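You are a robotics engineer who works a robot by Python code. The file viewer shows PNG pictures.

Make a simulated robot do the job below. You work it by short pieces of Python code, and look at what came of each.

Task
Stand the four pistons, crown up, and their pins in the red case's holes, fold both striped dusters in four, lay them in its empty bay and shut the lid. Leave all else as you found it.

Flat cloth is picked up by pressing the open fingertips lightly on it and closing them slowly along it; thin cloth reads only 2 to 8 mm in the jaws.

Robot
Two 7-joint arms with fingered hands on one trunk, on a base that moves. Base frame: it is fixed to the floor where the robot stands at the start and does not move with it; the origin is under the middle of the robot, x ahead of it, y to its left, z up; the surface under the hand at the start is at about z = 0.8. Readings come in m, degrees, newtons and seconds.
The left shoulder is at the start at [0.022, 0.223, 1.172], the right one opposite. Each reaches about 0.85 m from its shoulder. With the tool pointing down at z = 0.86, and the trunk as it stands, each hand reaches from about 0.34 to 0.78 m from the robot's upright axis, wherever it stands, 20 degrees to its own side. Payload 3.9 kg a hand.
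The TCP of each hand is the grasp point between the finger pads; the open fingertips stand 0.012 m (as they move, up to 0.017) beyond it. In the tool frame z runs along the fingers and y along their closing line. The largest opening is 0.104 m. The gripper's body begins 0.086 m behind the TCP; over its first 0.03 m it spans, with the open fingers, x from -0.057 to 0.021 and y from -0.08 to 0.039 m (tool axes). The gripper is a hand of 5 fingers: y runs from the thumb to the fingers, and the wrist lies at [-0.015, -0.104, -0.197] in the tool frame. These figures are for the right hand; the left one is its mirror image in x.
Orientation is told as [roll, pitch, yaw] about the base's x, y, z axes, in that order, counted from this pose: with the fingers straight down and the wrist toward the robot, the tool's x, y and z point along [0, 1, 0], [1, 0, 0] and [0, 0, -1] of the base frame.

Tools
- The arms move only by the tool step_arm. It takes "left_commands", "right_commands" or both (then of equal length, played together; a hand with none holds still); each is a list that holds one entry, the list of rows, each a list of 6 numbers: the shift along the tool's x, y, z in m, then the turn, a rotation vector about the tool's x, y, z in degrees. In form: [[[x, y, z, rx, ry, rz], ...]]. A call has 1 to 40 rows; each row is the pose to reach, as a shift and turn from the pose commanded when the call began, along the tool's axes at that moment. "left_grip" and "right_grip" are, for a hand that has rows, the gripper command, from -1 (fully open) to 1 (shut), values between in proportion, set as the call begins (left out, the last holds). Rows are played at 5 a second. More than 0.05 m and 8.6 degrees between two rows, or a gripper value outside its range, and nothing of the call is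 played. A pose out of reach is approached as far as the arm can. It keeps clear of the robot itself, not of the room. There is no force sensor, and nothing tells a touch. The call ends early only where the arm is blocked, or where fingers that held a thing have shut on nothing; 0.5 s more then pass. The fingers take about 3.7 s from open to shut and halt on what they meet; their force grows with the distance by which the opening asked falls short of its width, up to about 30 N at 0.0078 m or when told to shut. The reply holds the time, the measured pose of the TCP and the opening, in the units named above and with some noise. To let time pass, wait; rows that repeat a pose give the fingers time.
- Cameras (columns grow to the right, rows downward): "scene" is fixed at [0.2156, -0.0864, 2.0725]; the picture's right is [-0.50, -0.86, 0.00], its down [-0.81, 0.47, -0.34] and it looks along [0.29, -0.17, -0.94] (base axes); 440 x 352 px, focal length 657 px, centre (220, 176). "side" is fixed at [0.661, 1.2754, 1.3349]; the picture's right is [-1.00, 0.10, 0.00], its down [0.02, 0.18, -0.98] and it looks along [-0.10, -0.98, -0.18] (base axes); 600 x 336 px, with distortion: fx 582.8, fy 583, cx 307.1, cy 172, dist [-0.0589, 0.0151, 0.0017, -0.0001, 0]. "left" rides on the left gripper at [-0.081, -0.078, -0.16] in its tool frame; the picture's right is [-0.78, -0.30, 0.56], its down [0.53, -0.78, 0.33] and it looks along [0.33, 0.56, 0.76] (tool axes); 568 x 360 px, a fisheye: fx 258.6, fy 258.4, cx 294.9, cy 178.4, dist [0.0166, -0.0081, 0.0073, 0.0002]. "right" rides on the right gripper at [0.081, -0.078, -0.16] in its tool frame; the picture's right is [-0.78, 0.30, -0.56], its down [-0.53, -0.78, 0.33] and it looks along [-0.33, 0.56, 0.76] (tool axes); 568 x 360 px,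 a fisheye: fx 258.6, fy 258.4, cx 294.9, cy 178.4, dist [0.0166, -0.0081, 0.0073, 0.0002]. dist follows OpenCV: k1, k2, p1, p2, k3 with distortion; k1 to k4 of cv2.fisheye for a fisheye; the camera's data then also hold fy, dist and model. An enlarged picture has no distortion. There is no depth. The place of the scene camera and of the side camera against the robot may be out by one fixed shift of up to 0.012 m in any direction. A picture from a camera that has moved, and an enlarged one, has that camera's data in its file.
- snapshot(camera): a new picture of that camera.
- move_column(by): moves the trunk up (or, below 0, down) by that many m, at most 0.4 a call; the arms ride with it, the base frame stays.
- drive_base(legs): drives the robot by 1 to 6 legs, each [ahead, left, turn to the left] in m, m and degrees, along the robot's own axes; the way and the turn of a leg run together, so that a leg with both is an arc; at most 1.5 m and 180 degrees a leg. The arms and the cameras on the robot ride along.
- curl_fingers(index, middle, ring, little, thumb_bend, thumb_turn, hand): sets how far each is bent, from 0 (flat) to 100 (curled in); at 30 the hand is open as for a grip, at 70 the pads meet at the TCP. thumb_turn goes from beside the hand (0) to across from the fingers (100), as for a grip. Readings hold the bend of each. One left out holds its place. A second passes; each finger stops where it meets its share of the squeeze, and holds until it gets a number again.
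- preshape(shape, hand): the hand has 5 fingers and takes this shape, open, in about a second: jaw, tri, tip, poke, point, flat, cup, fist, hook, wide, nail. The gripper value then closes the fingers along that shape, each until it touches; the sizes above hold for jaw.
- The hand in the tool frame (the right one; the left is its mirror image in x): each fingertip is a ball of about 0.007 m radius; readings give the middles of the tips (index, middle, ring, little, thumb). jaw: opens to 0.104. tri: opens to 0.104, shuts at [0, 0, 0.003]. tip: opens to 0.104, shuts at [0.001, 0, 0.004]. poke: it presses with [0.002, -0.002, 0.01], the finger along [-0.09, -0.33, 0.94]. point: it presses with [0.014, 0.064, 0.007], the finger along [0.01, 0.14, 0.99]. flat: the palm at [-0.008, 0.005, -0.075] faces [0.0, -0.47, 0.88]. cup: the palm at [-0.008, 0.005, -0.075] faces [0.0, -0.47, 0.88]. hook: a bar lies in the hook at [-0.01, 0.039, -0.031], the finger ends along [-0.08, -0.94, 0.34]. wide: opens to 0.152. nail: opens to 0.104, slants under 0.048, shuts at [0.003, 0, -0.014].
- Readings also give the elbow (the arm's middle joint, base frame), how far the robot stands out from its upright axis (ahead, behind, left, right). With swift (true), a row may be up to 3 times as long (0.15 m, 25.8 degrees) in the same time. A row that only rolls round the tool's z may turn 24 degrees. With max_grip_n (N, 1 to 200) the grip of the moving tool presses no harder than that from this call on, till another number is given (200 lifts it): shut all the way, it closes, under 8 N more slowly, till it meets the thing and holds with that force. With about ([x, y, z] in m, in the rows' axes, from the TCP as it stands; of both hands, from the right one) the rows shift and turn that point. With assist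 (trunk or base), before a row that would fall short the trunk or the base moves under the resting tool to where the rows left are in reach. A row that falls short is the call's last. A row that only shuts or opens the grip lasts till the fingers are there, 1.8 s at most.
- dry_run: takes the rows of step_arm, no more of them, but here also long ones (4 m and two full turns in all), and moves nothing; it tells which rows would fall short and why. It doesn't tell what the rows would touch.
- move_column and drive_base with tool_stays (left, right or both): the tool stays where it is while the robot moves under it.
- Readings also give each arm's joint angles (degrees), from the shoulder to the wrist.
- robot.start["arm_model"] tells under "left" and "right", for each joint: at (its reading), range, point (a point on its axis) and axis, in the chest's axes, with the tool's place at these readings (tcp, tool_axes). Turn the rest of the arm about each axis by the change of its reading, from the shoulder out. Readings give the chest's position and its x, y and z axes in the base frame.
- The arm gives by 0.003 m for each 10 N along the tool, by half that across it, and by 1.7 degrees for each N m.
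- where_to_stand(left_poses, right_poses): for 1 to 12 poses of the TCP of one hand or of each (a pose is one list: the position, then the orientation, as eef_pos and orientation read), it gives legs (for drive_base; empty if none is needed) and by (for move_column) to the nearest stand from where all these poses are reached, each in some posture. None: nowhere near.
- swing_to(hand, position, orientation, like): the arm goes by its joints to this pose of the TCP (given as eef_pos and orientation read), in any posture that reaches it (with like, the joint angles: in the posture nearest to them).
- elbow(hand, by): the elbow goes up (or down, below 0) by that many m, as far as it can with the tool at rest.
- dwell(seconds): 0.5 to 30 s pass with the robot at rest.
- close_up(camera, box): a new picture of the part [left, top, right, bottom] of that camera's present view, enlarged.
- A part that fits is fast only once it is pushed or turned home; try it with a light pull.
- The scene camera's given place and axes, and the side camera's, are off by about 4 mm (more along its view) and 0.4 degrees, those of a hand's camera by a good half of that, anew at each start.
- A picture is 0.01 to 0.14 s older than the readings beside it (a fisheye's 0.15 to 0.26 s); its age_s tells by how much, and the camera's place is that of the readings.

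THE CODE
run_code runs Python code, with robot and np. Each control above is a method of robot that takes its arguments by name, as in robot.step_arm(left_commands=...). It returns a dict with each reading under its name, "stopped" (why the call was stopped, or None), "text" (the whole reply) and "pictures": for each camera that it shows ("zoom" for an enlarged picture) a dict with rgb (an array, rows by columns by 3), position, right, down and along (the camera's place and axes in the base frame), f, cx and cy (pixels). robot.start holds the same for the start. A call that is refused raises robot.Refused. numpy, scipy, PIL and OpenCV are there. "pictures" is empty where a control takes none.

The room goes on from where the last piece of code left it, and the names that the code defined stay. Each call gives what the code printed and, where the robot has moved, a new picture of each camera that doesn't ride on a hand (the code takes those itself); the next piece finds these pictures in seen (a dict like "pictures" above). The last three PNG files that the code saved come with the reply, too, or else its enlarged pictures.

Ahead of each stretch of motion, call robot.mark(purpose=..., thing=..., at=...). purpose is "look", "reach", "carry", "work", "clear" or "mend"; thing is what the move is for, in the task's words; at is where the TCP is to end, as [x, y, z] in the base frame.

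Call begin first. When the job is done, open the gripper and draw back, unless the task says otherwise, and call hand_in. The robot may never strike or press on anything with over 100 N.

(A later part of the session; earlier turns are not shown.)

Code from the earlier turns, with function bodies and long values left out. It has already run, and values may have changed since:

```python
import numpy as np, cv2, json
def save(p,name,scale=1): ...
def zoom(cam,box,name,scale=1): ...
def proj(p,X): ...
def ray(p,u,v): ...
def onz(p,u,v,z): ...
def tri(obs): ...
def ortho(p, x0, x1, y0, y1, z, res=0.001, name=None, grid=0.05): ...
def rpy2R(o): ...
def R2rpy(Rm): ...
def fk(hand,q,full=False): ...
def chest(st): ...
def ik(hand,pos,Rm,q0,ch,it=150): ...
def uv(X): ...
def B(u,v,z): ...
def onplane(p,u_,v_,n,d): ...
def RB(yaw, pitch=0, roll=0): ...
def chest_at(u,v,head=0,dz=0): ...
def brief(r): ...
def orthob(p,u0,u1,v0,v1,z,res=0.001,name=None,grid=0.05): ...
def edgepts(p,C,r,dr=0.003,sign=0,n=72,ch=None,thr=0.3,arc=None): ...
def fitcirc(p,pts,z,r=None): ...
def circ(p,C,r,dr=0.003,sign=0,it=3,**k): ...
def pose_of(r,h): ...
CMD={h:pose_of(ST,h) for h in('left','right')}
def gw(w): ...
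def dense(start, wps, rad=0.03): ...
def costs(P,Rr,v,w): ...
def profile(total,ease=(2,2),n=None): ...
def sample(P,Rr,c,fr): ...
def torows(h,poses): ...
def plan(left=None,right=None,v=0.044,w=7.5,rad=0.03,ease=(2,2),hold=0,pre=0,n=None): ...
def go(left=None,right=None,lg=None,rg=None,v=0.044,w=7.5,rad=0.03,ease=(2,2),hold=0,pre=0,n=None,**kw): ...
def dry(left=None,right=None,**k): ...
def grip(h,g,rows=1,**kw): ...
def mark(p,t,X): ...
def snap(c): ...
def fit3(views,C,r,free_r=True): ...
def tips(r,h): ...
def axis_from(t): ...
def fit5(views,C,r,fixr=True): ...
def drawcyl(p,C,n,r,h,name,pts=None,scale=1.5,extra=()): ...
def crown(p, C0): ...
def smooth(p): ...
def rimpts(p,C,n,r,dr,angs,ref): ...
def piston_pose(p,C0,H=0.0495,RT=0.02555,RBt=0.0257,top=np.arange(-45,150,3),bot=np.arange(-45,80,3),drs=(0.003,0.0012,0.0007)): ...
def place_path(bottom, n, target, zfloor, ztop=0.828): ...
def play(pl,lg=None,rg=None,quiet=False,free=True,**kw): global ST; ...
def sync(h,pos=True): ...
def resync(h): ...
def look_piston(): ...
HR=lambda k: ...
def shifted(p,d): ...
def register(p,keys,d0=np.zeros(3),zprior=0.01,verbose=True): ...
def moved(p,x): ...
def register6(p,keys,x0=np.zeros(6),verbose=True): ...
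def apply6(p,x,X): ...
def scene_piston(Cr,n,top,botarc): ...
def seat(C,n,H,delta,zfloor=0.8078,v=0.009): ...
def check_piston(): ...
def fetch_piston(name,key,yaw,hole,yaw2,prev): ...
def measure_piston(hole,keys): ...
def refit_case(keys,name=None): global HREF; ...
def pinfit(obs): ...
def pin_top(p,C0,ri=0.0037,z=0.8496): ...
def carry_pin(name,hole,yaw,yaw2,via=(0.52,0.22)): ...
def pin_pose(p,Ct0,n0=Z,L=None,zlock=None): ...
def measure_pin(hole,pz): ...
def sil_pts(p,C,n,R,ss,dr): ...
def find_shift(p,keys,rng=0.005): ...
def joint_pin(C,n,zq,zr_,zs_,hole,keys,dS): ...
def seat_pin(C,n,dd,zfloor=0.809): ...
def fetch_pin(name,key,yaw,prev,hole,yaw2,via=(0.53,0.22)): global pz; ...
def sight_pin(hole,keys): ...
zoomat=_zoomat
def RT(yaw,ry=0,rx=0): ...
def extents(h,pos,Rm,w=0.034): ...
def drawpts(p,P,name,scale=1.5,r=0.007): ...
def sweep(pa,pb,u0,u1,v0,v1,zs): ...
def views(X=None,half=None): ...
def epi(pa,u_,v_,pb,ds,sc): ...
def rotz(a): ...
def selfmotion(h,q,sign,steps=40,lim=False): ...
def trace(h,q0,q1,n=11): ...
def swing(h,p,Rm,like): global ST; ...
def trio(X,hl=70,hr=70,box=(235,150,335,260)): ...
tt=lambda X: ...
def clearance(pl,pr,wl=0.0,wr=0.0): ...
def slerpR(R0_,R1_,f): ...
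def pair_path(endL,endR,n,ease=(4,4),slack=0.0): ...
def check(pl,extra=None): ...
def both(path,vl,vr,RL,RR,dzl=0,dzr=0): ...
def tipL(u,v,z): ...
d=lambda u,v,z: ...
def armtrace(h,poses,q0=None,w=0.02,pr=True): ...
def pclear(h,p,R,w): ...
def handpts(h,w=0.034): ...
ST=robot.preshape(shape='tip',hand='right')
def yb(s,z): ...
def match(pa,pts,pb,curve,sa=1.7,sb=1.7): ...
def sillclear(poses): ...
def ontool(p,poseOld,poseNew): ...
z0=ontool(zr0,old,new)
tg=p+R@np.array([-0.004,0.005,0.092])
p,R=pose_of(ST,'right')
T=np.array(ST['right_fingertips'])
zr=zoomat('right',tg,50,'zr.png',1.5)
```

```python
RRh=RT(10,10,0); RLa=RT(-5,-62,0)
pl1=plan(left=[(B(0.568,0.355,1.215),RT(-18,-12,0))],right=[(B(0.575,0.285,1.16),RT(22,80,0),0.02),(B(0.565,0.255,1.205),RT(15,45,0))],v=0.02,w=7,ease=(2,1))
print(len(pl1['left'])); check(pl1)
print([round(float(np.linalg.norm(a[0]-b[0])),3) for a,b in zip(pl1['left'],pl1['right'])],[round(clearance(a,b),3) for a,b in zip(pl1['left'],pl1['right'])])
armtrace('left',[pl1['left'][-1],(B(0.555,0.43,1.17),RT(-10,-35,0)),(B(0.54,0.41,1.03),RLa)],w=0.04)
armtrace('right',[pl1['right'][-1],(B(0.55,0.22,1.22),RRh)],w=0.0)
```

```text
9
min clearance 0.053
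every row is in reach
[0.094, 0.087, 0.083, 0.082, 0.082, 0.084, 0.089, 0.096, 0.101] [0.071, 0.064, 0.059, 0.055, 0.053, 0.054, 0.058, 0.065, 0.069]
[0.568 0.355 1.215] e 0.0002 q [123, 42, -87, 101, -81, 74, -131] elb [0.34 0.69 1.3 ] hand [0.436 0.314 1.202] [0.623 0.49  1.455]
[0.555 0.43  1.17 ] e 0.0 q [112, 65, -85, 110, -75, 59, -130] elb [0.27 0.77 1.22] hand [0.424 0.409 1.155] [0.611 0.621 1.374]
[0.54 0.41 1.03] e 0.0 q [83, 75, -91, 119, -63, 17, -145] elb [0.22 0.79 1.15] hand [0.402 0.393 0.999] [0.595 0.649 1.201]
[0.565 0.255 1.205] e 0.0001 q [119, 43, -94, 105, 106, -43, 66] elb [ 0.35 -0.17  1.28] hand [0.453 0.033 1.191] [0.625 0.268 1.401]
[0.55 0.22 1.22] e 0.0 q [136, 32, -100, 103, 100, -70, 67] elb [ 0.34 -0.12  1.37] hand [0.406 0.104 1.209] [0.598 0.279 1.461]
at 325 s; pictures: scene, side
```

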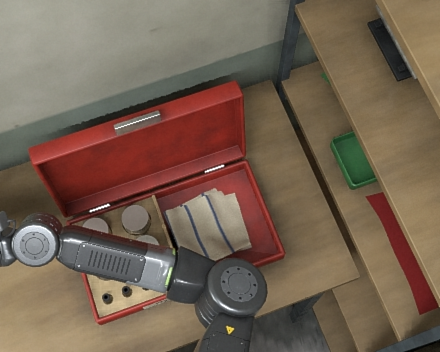

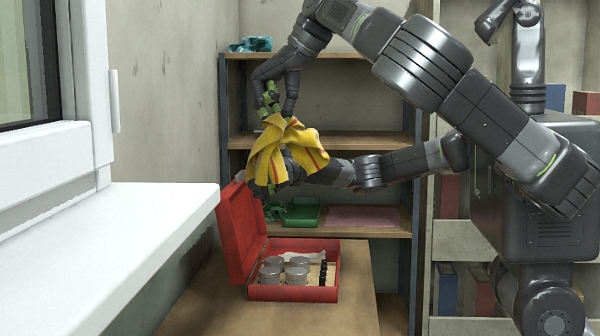

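```python
pl1=plan(left=[(B(0.568,0.345,1.215),RT(-18,-12,0))],right=[(B(0.578,0.287,1.16),RT(22,80,0),0.02),(B(0.568,0.255,1.205),RT(15,45,0))],v=0.02,w=7,ease=(2,0))
mark('work','yellow duster: let it hang from one corner',B(0.55,0.22,1.22))
play(pl1,free=False)
pre=[(B(0.568,0.346,1.214),RT(-18,-13,0)),(B(0.568,0.348,1.213),RT(-18,-15,0)),(B(0.568,0.353,1.213),RT(-17,-18,0))]
preR=[(B(0.567,0.255,1.207),RT(14,41,0)),(B(0.566,0.254,1.209),RT(14,37,0)),(B(0.565,0.252,1.211),RT(13,33,0))]
sv=dict(CMD); CMD['left']=pre[-1]; CMD['right']=preR[-1]
pl2=plan(left=[(B(0.555,0.43,1.19),RT(-10,-35,0),0.05),(B(0.54,0.42,1.04),RLa)],right=[(B(0.55,0.22,1.22),RRh)],v=0.03,w=7,ease=(1,3))
CMD.update(sv)
pl2={'left':pre+pl2['left'],'right':preR+pl2['right']}
print(min(clearance(a,b,0.04,0) for a,b in zip(pl2['left'],pl2['right'])))
play(pl2,lg=gw(0.042),free=False)
zs=zoomat('side',B(0.55,0.22,1.05),110,'zs.png',1.7)
pl_=snap('left'); save(pl_,'l.png',2); pr_=snap('right'); save(pr_,'r.png',2)
T=np.array(ST['right_fingertips']); print(T[[0,4]],np.linalg.norm(T[0]-T[4]))
```

```text
left 9 rows -> [0.5684 0.3464 1.2148] err mm [ 0.4  1.4 -0.2] deg [-0.2  0.1 -0.2] w 0.0 q [123, 41, -87, 100, -81, 74, -130]
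right 9 rows -> [0.5684 0.2565 1.205 ] err mm [0.4 1.5 0. ] deg [ 0.1 -0.1  0. ] w 0.0 q [117, 43, -92, 104, 105, -44, 66]
0.05641291547663608
left 13 rows -> [0.5406 0.4208 1.04  ] err mm [0.6 0.8 0. ] deg [-0. -0.  0.] w 0.0427 q [82, 77, -88, 118, -59, 20, -148]
right 13 rows -> [0.5495 0.2207 1.2193] err mm [-0.5  0.7 -0.7] deg [-0.1 -0.2  0.1] w 0.0 q [135, 32, -99, 103, 99, -71, 67]
[[ 0.0022  0.0034  0.0046]
 [-0.0011 -0.0075  0.0038]] 0.011416654501210063
at 333 s; pictures: scene, side, zs.png, l.png, r.png
```

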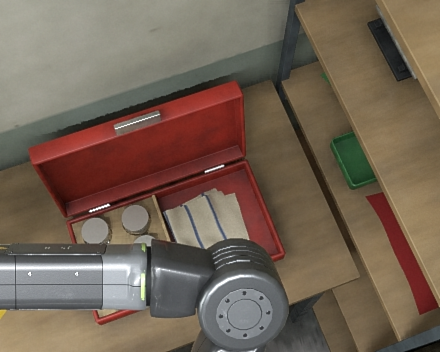

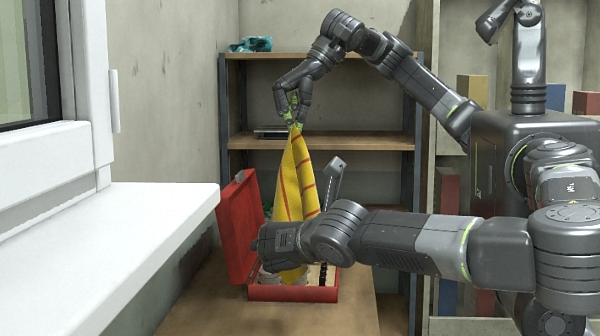

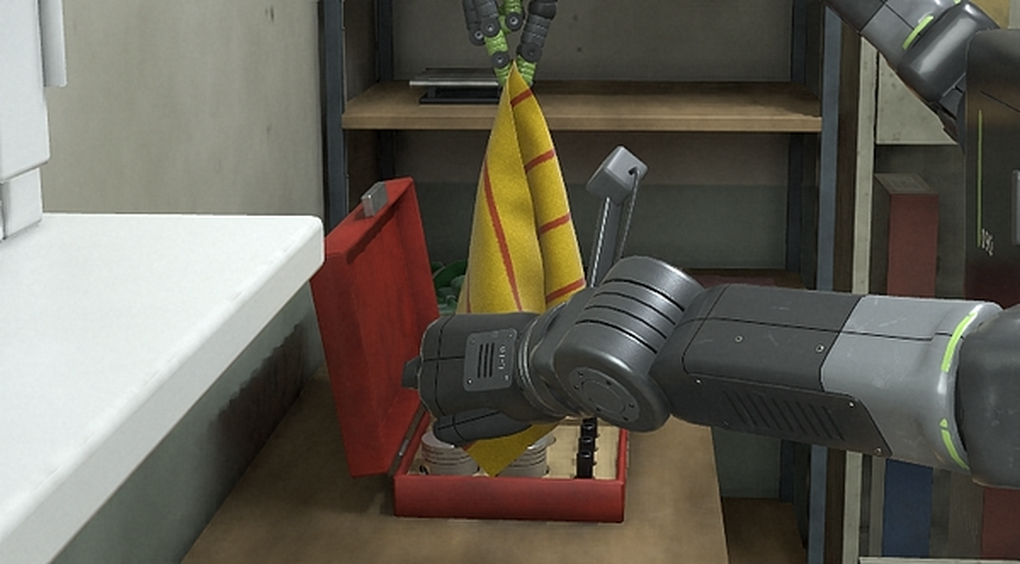

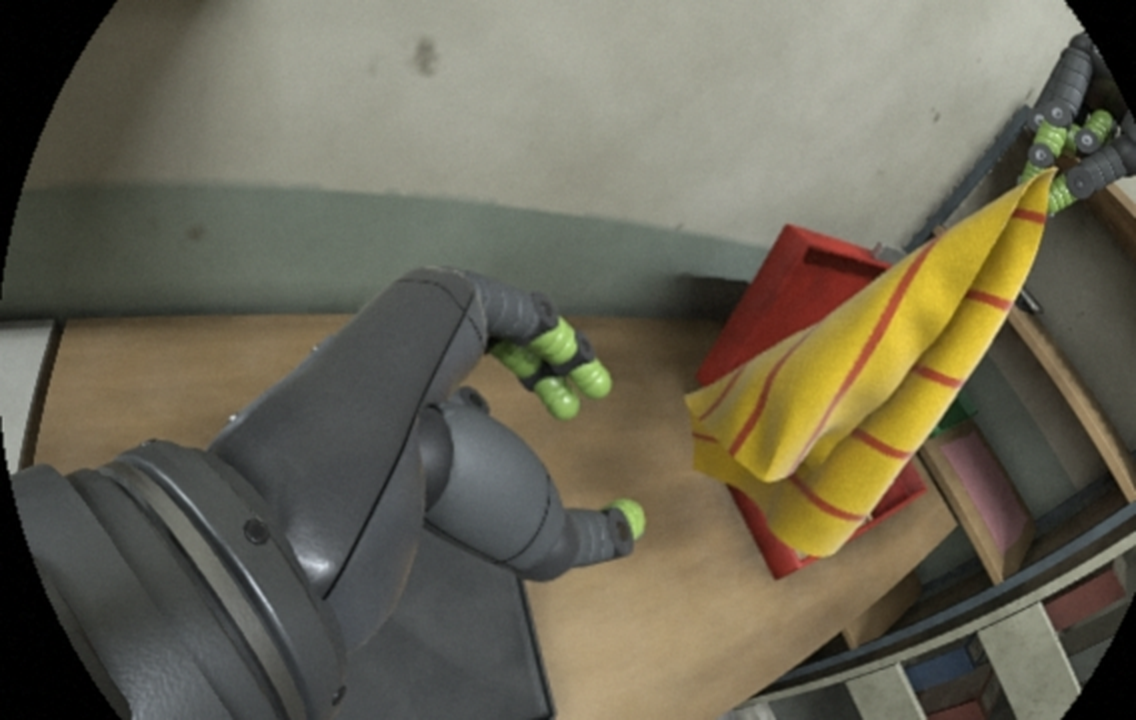

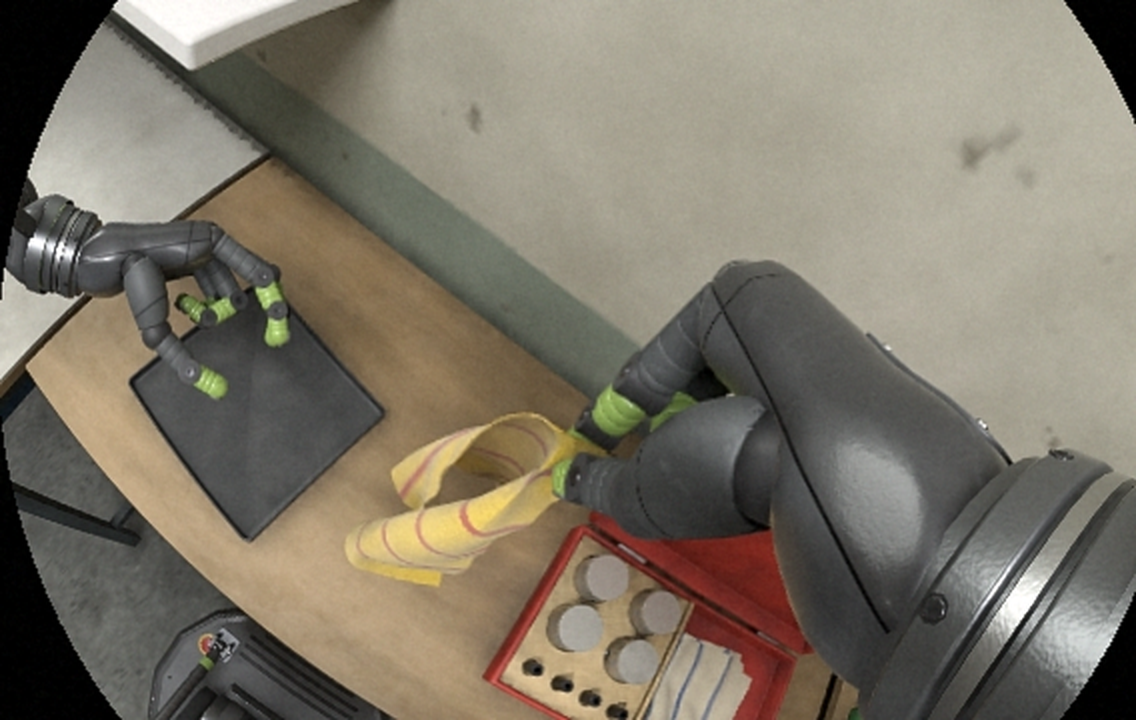

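```python
zl=zoom('left',[330,150,480,300],'zl.png',1.7)
zr=zoom('right',[165,190,300,305],'zr.png',1.7)
zl2=zoom('left',[470,60,560,150],'zl2.png',1.3)
```

```text
at 338 s; pictures: zl.png, zr.png, zl2.png
```

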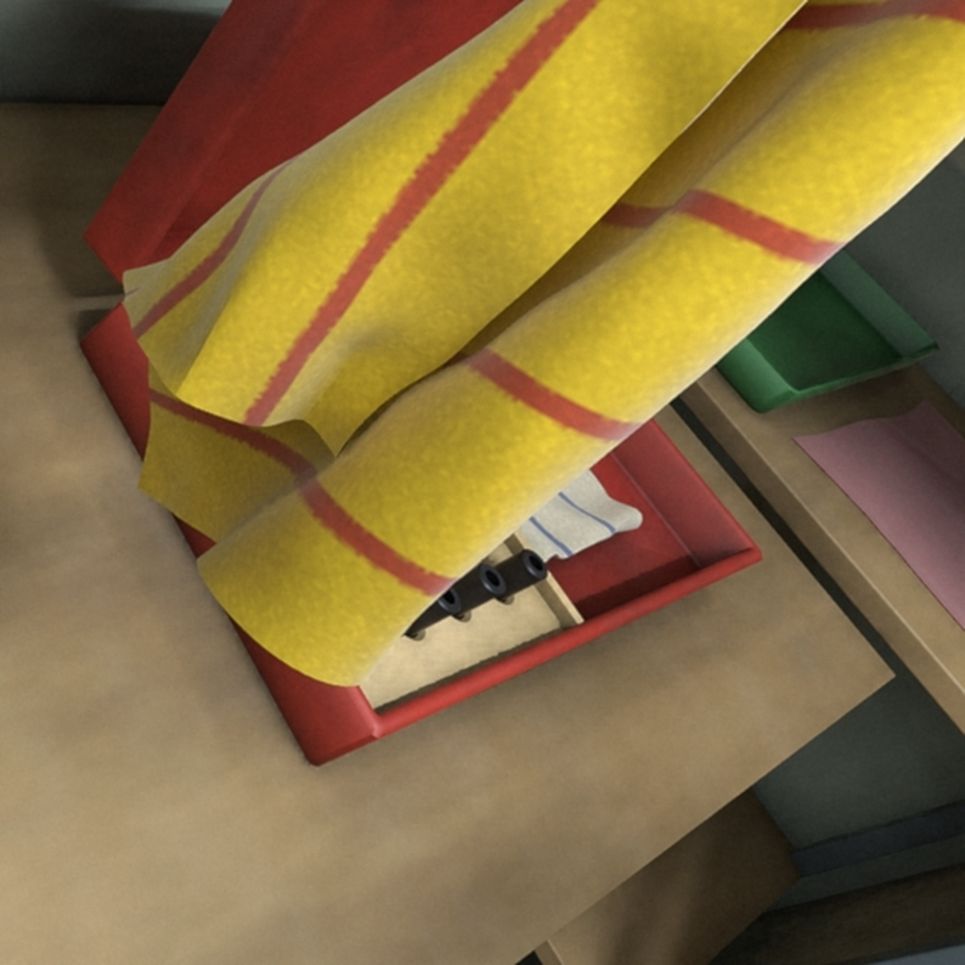

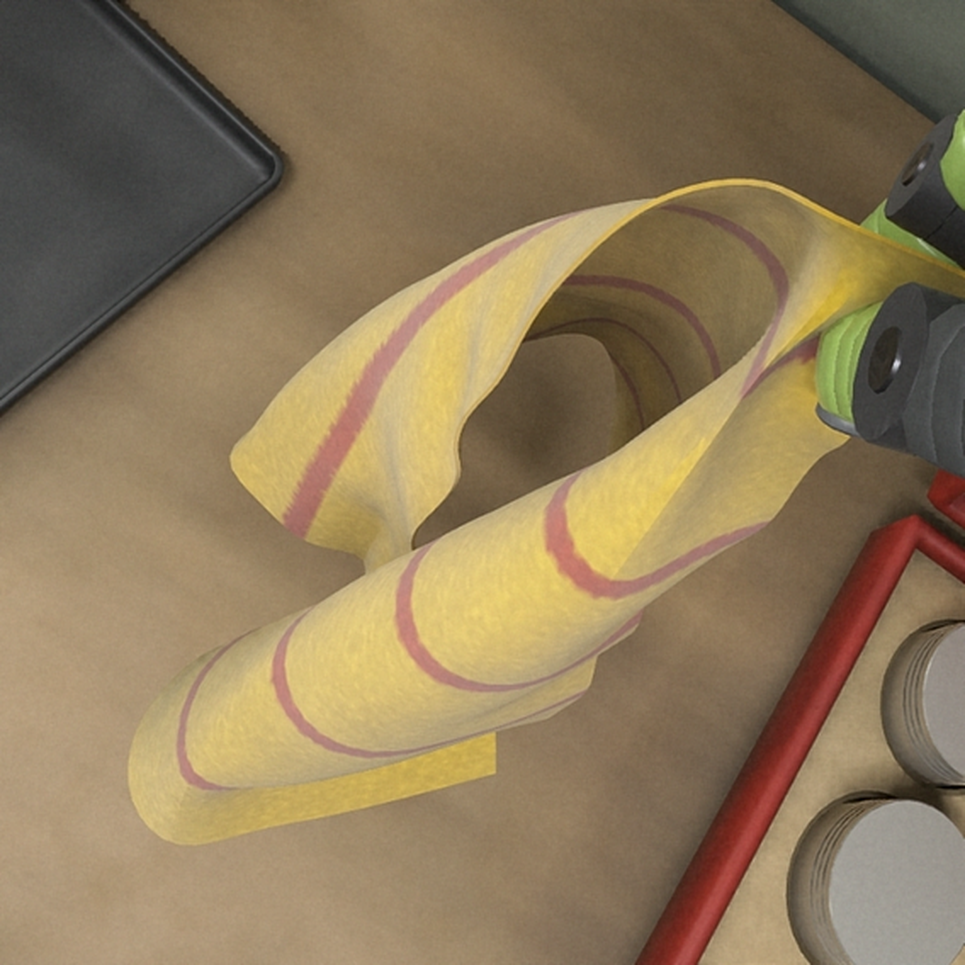

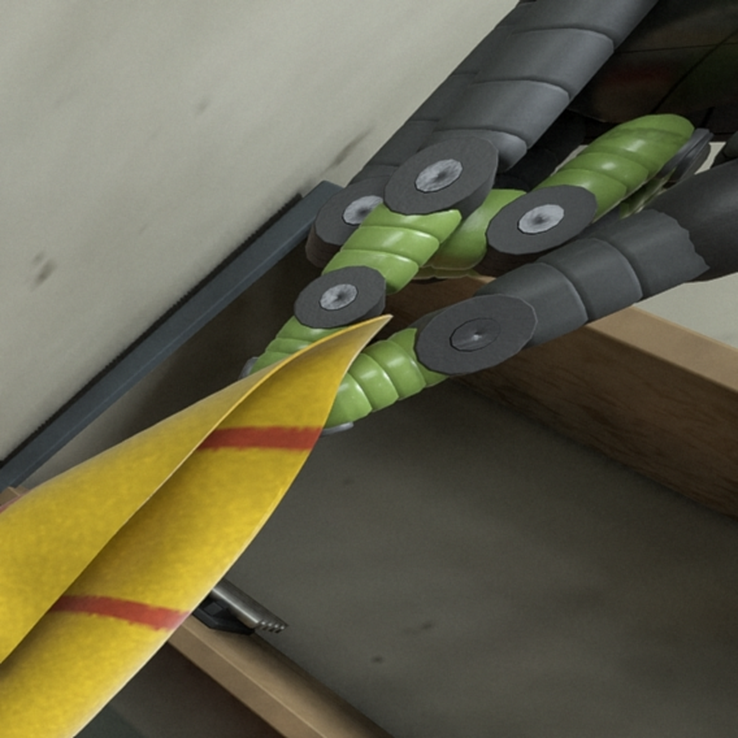

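```python
zl=zoom('left',[330,150,480,300],'zl.png',1.7)
zr=zoom('right',[165,190,300,305],'zr.png',1.7)
zs=zoomat('side',B(0.55,0.22,1.05),70,'zs.png',1.7)
```

```text
at 338 s; pictures: zl.png, zr.png, zs.png
```

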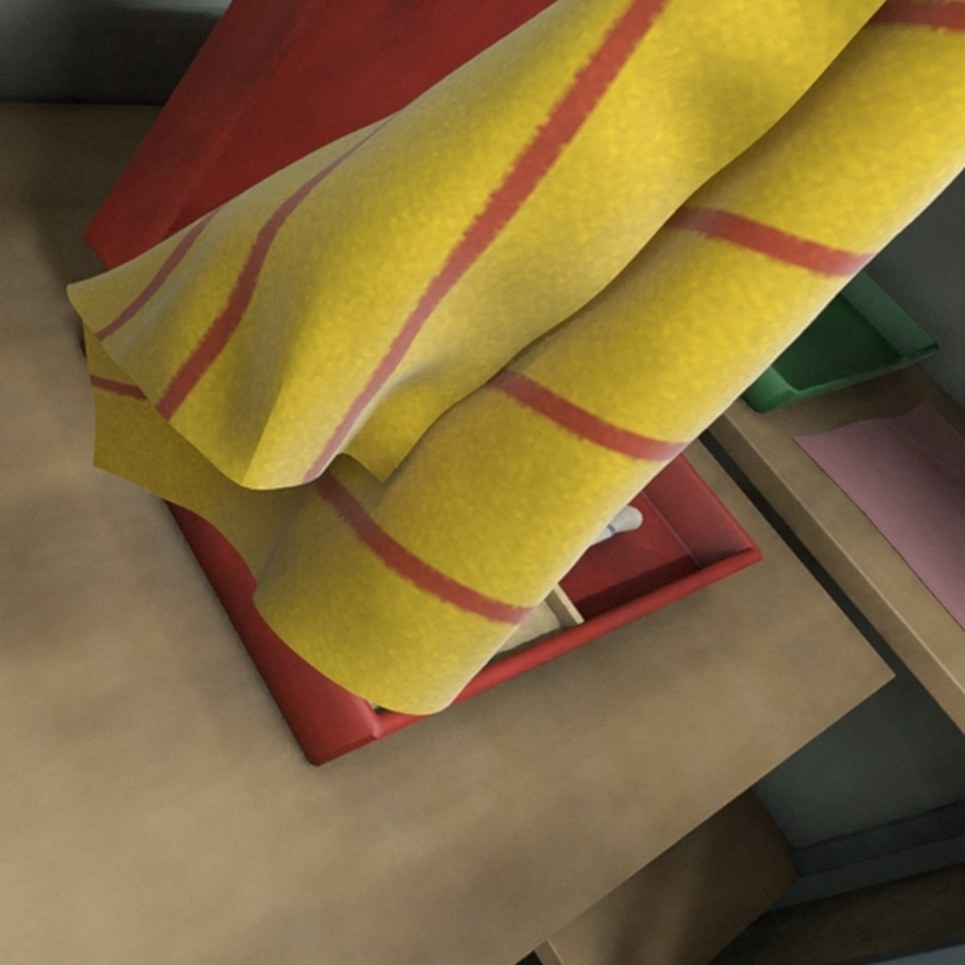

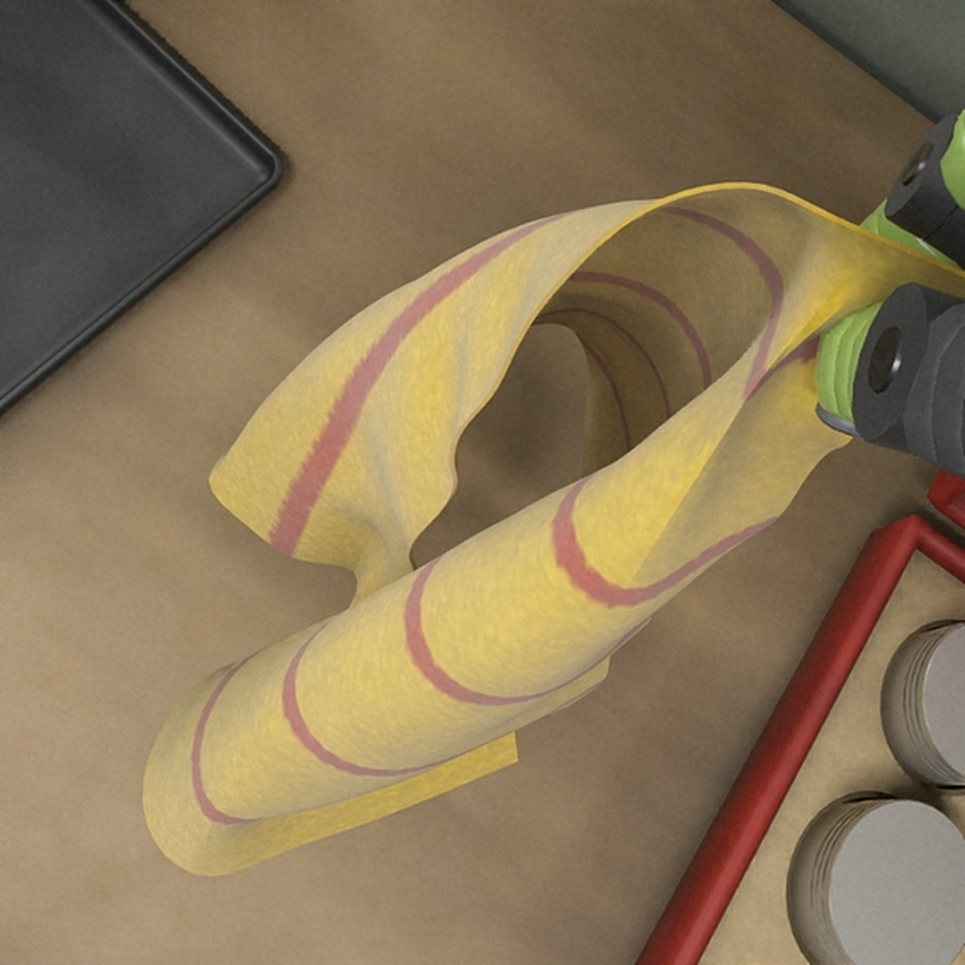

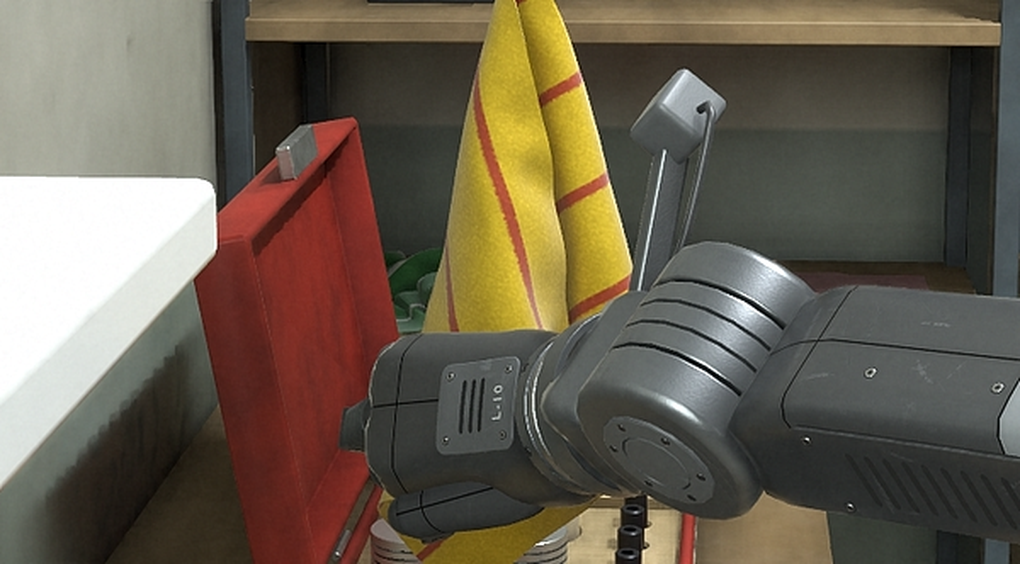

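```python
zr_=shifted(zr,B(0.003,0.002,0)-B(0,0,0))
for nm,a,b in [('s1 end',(312,478),(283,550)),('fold e1',(246,486),(210,483)),('kink',(345,454),(352,568))]:
    X,r=tri([(zl,a[0]/1.7,a[1]/1.7),(zr_,b[0]/1.7,b[1]/1.7)]); print(nm,uv(X).round(4),np.round(r,4))
print('A ray'); 
for row in epi(zl,386/1.7,483/1.7,zr_,np.arange(0.28,0.37,0.01),1.7): print(row)
print('C-lobe s5'); match(zl,[(350,520),(420,575),(490,610)],zr_,[(250,657),(215,690),(197,740),(203,800),(225,822),(250,822)])
print('C-lobe s4'); match(zl,[(510,382),(590,430),(665,450)],zr_,[(320,627),(297,660),(290,705),(315,752),(365,773),(410,772)])
print('e2'); match(zl,[(420,435),(470,395),(560,320),(660,230)],zr_,[(412,565),(412,545),(455,490),(460,435),(500,380),(530,320),(590,255),(660,200)])
print('C ray'); 
for row in epi(zr_,518/1.7,762/1.7,zl,np.arange(0.38,0.47,0.015),1.7): print(row)
```

```text
s1 end [0.5222 0.2666 0.9973] [0.0009 0.0009]
fold e1 [0.5251 0.2886 0.9957] [0.0007 0.0007]
kink [0.526  0.2518 0.9994] [0.0002 0.0002]
A ray
(np.float64(0.28), [0.508, 0.298, 1.035], [120.0, 495.0])
(np.float64(0.29), [0.509, 0.289, 1.029], [160.0, 518.0])
(np.float64(0.3), [0.511, 0.281, 1.024], [198.0, 539.0])
(np.float64(0.31), [0.512, 0.273, 1.018], [235.0, 559.0])
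(np.float64(0.32), [0.513, 0.264, 1.013], [271.0, 579.0])
(np.float64(0.33), [0.515, 0.256, 1.008], [305.0, 598.0])
(np.float64(0.34), [0.516, 0.248, 1.002], [338.0, 617.0])
(np.float64(0.35), [0.517, 0.24, 0.997], [370.0, 635.0])
(np.float64(0.36), [0.518, 0.231, 0.991], [401.0, 652.0])
C-lobe s5
(350, 520) [0.5062 0.2585 0.9944] 0.0053 250 657
(420, 575) [0.4931 0.2595 1.0035] 0.0 221 684
(490, 610) [0.4802 0.2543 1.0107] 0.0001 199 757
C-lobe s4
(510, 382) [0.5131 0.2516 1.0464] 0.0059 320 627
(590, 430) [0.5021 0.2511 1.0543] 0.0001 305 648
(665, 450) [0.4939 0.2232 1.0522] 0.0 399 772
e2
(420, 435) [0.5263 0.2416 1.0147] 0.0043 412 565
(470, 395) [0.5254 0.2425 1.0323] 0.0023 412 565
(560, 320) [0.525  0.2459 1.0622] 0.0 412 549
(660, 230) [0.5284 0.2473 1.0913] 0.0001 441 507
C ray
(np.float64(0.38), [0.51, 0.199, 1.018], [547.0, 445.0])
(np.float64(0.395), [0.512, 0.197, 1.003], [503.0, 464.0])
(np.float64(0.41), [0.513, 0.195, 0.989], [463.0, 482.0])
(np.float64(0.425), [0.515, 0.192, 0.974], [425.0, 499.0])
(np.float64(0.44), [0.517, 0.19, 0.959], [390.0, 515.0])
(np.float64(0.455), [0.518, 0.187, 0.944], [357.0, 530.0])
at 338 s; pictures: none, as the robot has not moved
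```

```python
for yaw,ry in [(25,-35),(35,-45),(45,-50)]:
    Rq=RT(yaw,ry,0); print(yaw,ry); armtrace('right',[(B(0.57,0.20,1.21),Rq)],w=0)
    Rl=RT(yaw-5,-65,0); P=B(0.56,0.225,1.0); armtrace('left',[(P-Rl[:,2]*0.12,Rl),(P,Rl)],w=0.03); print('clear',round(clearance((P,Rl),(B(0.57,0.20,1.21),Rq),0.03,0),3))
```

```text
25 -35
[0.57 0.2  1.21] e 0.0 q [141, 17, -107, 102, 86, -83, 45] elb [ 0.34 -0.04  1.41] hand [0.383 0.187 1.199] [0.609 0.335 1.43 ]
[0.523 0.327 1.051] e 0.0 q [51, 57, -58, 142, -161, 57, -49] elb [0.27 0.75 1.05] hand [0.312 0.311 1.017] [0.559 0.515 1.216]
[0.56  0.225 1.   ] e 0.0213 q [25, 17, -33, 125, -162, 63, -90] elb [0.26 0.57 0.88] hand [0.349 0.209 0.966] [0.596 0.413 1.165]
clear 0.113
35 -45
[0.57 0.2  1.21] e 0.0 q [142, 18, -108, 108, 79, -80, 39] elb [ 0.33 -0.04  1.41] hand [0.361 0.188 1.199] [0.603 0.32  1.41 ]
[0.506 0.319 1.051] e 0.0369 q [31, 35, -33, 140, -160, 74, -70] elb [0.27 0.66 0.94] hand [0.273 0.3   1.017] [0.538 0.477 1.216]
[0.56  0.225 1.   ] e 0.0195 q [130, -6, -145, 128, -160, 71, 47] elb [0.39 0.44 1.36] hand [0.327 0.205 0.966] [0.593 0.383 1.165]
clear 0.086
45 -50
[0.57 0.2  1.21] e 0.0 q [142, 21, -108, 114, 73, -75, 34] elb [ 0.33 -0.06  1.41] hand [0.347 0.176 1.199] [0.597 0.293 1.398]
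[0.49  0.308 1.051] e 0.0591 q [101, 23, -111, 138, -160, 102, 6] elb [0.43 0.6  1.21] hand [0.242 0.286 1.017] [0.519 0.433 1.216]
[0.56  0.225 1.   ] e 0.0 q [118, 3, -136, 127, -159, 84, 35] elb [0.42 0.49 1.3 ] hand [0.311 0.202 0.966] [0.589 0.35  1.165]
clear 0.073
at 338 s; pictures: none, as the robot has not moved
```

```python
RRt=RT(12,-40,0); PR=B(0.585,0.215,1.215)
armtrace('right',[(PR,RRt)],w=0)
pl=plan(right=[(PR,RRt)],v=0.02,w=5,ease=(4,6)); check(pl)
mark('work','yellow duster: bring out the second corner',PR)
play(pl,free=False)
ST=robot.dwell(seconds=2)
pl_=snap('left'); save(pl_,'l.png',2); pr_=snap('right'); save(pr_,'r.png',2)
zl=zoomat('left',B(0.57,0.24,1.02),75,'zl.png',1.5)
```

```text
[0.585 0.215 1.215] e 0.0 q [141, 5, -111, 89, 88, -91, 49] elb [0.35 0.03 1.41] hand [0.409 0.201 1.204] [0.624 0.385 1.426]
min clearance 0.154
every row is in reach
right 16 rows -> [0.5852 0.216  1.2143] err mm [ 0.2  1.  -0.7] deg [-0.1 -0.3 -0. ] w 0.0 q [141, 5, -112, 90, 88, -91, 49]
at 346 s; pictures: scene, side, l.png, r.png, zl.png
```

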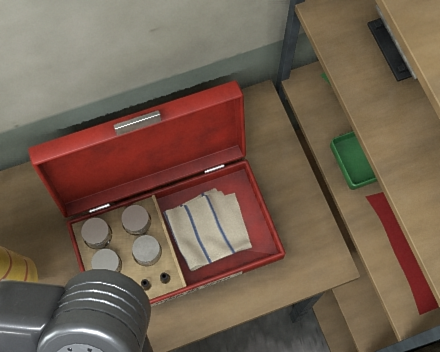

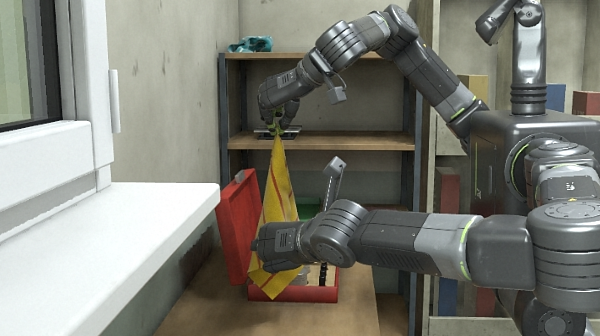

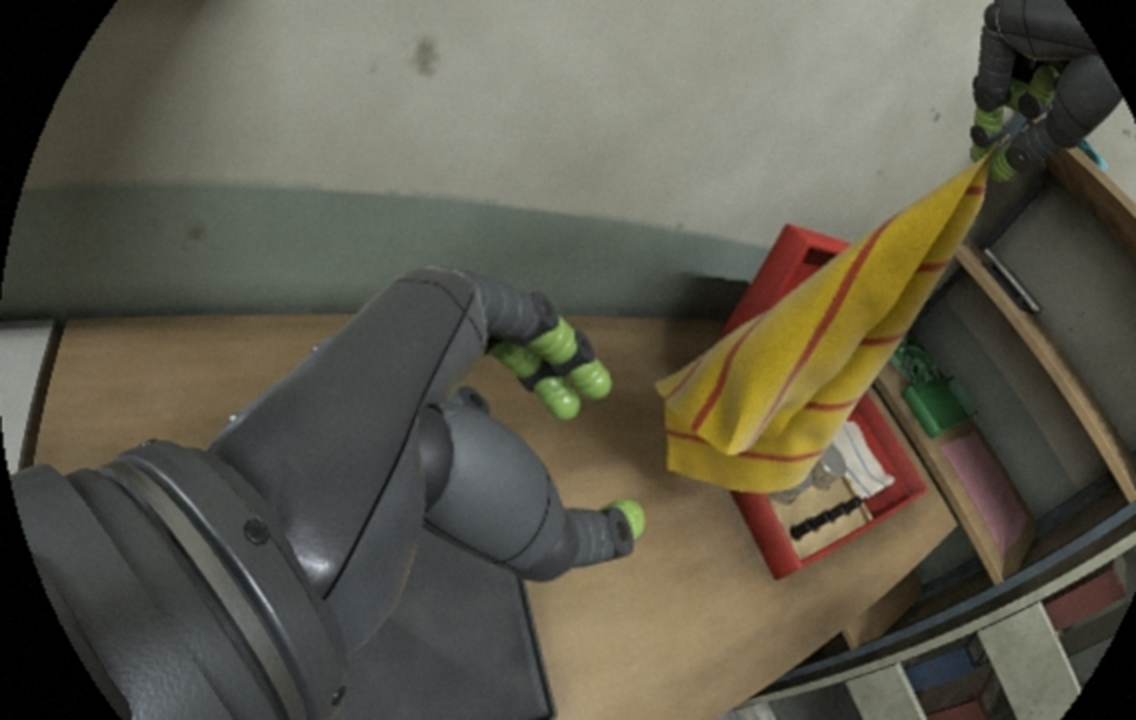

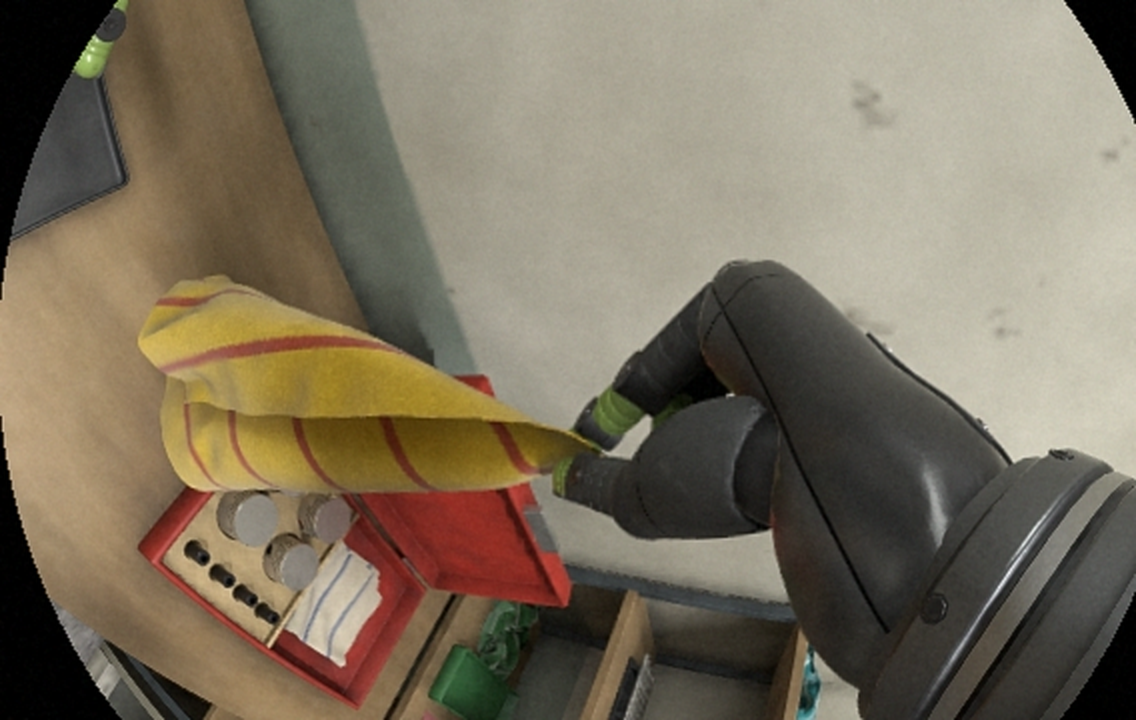

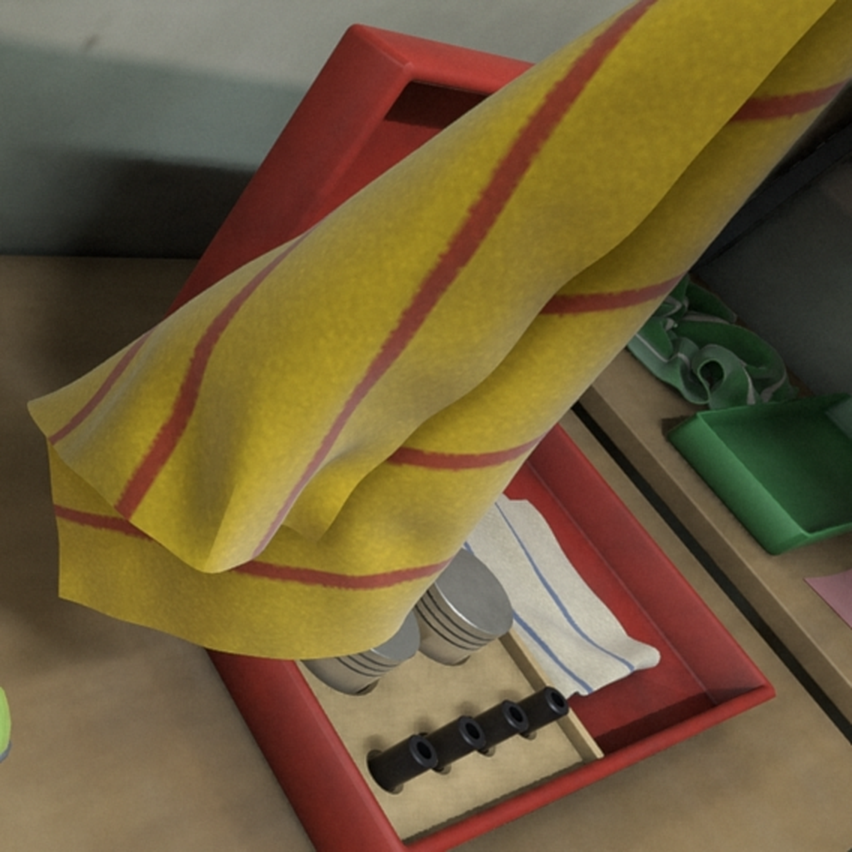

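```python
zl=zoomat('left',B(0.57,0.24,1.02),75,'zl.png',1.7)
zr=zoomat('right',B(0.57,0.24,1.01),55,'zr.png',1.7)
zb=zoomat('scene',B(0.56,0.19,1.0),50,'zb.png',1.8)
```

```text
at 351 s; pictures: zl.png, zr.png, zb.png
```

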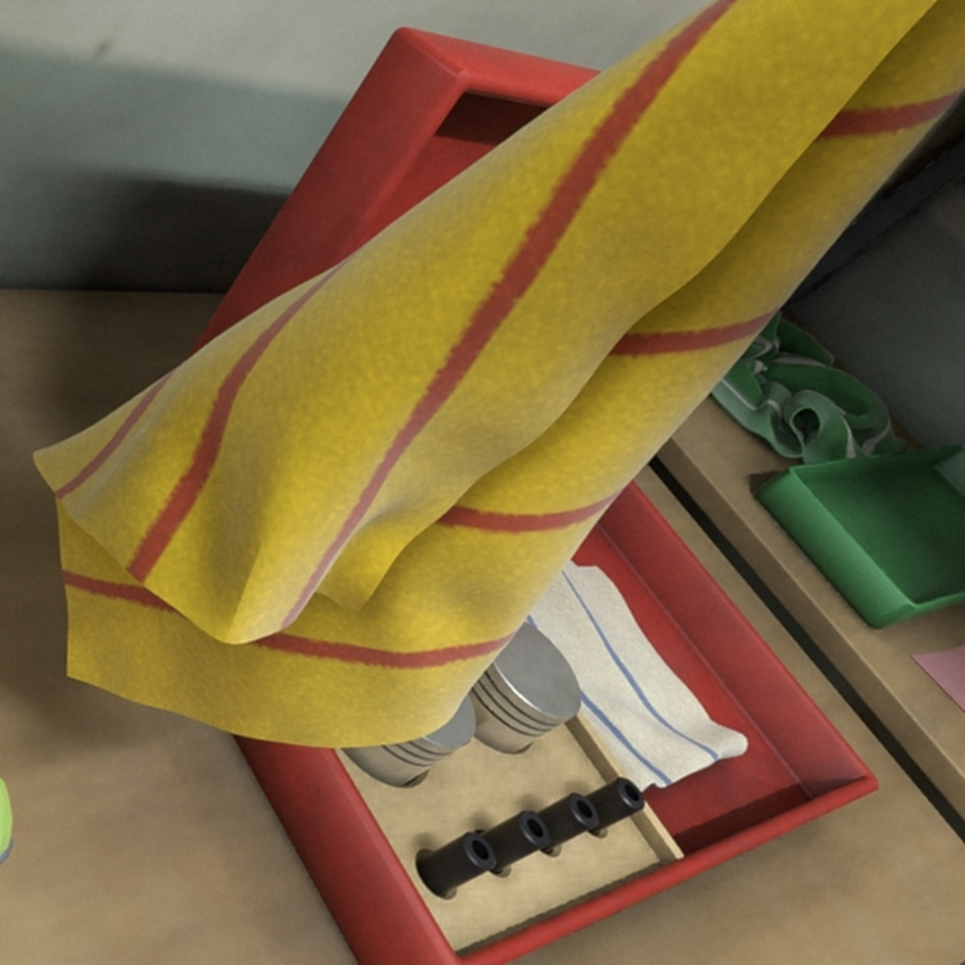

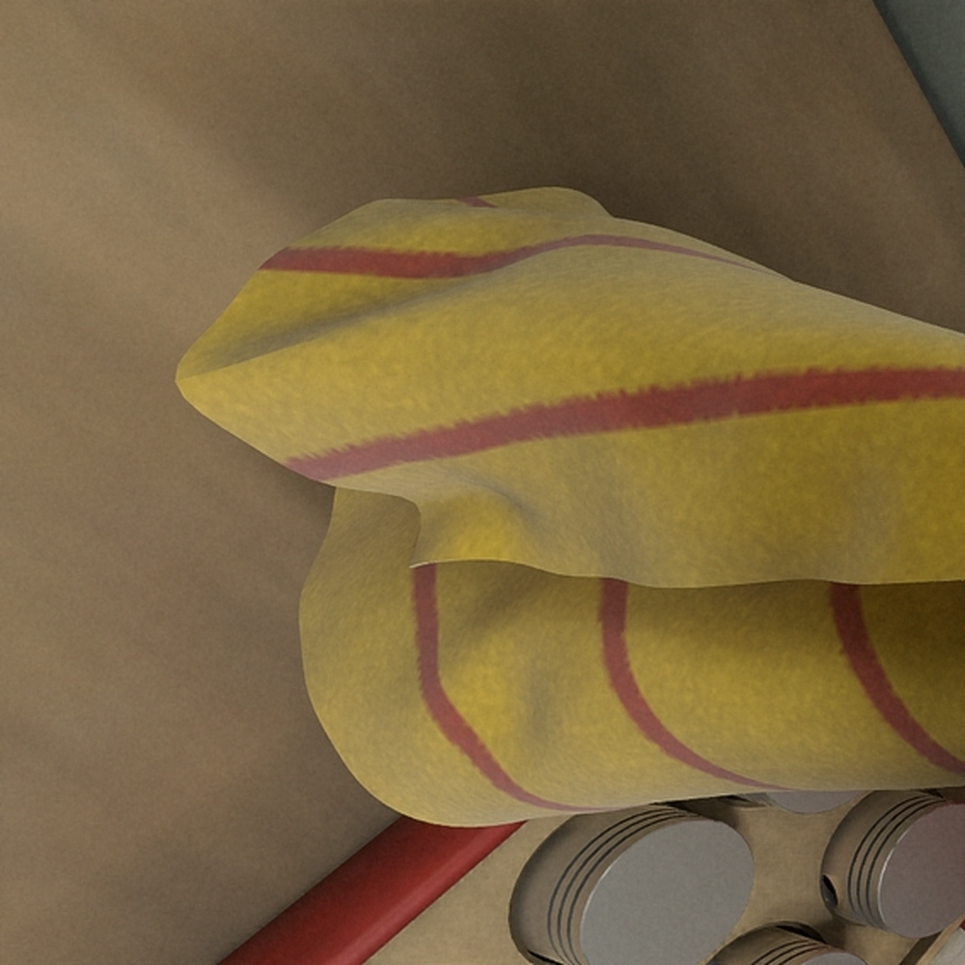

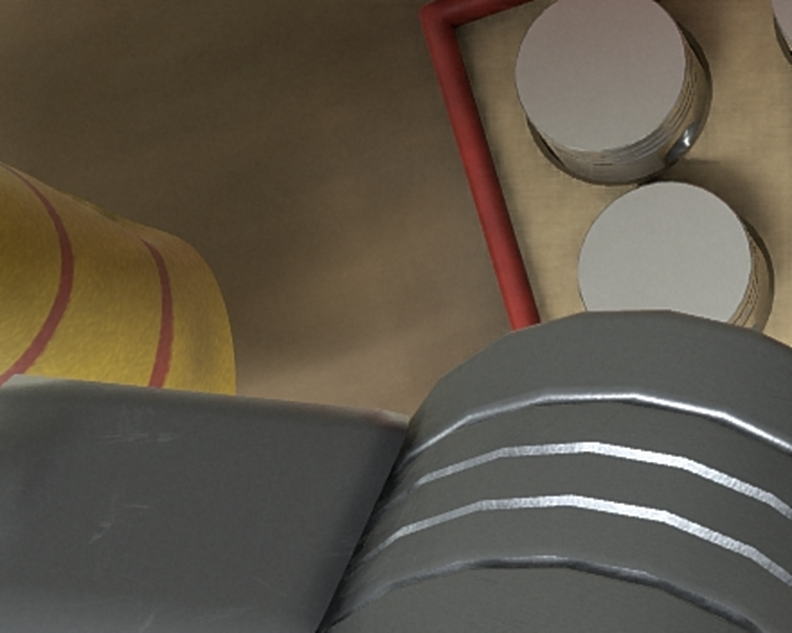

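```python
zr_=shifted(zr,B(0.003,0.002,0)-B(0,0,0))
G={}
for nm,a,b in [('A',(366,611),(412,568)),('kink',(322,593),(418,502)),('s1',(290,626),(305,470)),('apex',(226,640),(176,380)),('s2',(137,577),(270,259)),('s3',(60,497),(467,199))]:
    X,r=tri([(zl,a[0]/1.7,a[1]/1.7),(zr_,b[0]/1.7,b[1]/1.7)]); G[nm]=X; print(nm,uv(X).round(4),np.round(r,4))
print('e2'); match(zl,[(400,550),(440,520),(520,455),(610,350),(720,250)],zr_,[(412,568),(480,560),(560,574),(680,587),(830,580),(960,580)])
print('s1 up'); match(zl,[(330,560),(400,440),(480,325)],zr_,[(305,470),(450,435),(620,408),(800,388),(960,382)])
print('body s5'); match(zl,[(330,652),(400,660),(470,652),(505,642)],zr_,[(425,565),(428,680),(470,750),(520,797),(590,808)])
print('body s4'); match(zl,[(450,515),(520,522),(590,512)],zr_,[(612,580),(612,660),(650,725),(710,768),(770,786)])
```

```text
A [0.5492 0.236  0.9846] [0.0006 0.0006]
kink [0.5577 0.2446 0.9822] [0.0002 0.0002]
s1 [0.5511 0.259  0.9789] [0.001 0.001]
apex [0.5499 0.2816 0.9774] [0.0023 0.0023]
s2 [0.5742 0.29   0.9696] [0.002 0.002]
s3 [0.6133 0.2791 0.949 ] [0.0009 0.0009]
e2
(400, 550) [0.5596 0.2262 0.997 ] 0.0001 542 571
(440, 520) [0.5587 0.2286 1.0127] 0.0001 578 576
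(520, 455) [0.5577 0.2331 1.0419] 0.0 654 584
(610, 350) [0.5628 0.2347 1.0737] 0.0002 790 582
(720, 250) [0.563  0.2407 1.1052] 0.0001 902 580
s1 up
(330, 560) [0.5578 0.2611 1.0011] 0.0001 408 445
(400, 440) [0.5682 0.2634 1.0362] 0.0 573 416
(480, 325) [0.5746 0.2658 1.0684] 0.0002 716 397
body s5
(330, 652) [0.5528 0.2139 0.9518] 0.0001 426 606
(400, 660) [0.5411 0.2085 0.9664] 0.0 428 676
(470, 652) [0.534  0.2014 0.9816] 0.0 463 738
(505, 642) [0.5312 0.2014 0.9919] 0.0 479 758
body s4
(450, 515) [0.5606 0.2194 1.0106] 0.0 612 600
(520, 522) [0.5499 0.2155 1.0227] 0.0 614 664
(590, 512) [0.5501 0.1799 1.0218] 0.0 727 773
at 351 s; pictures: none, as the robot has not moved
```

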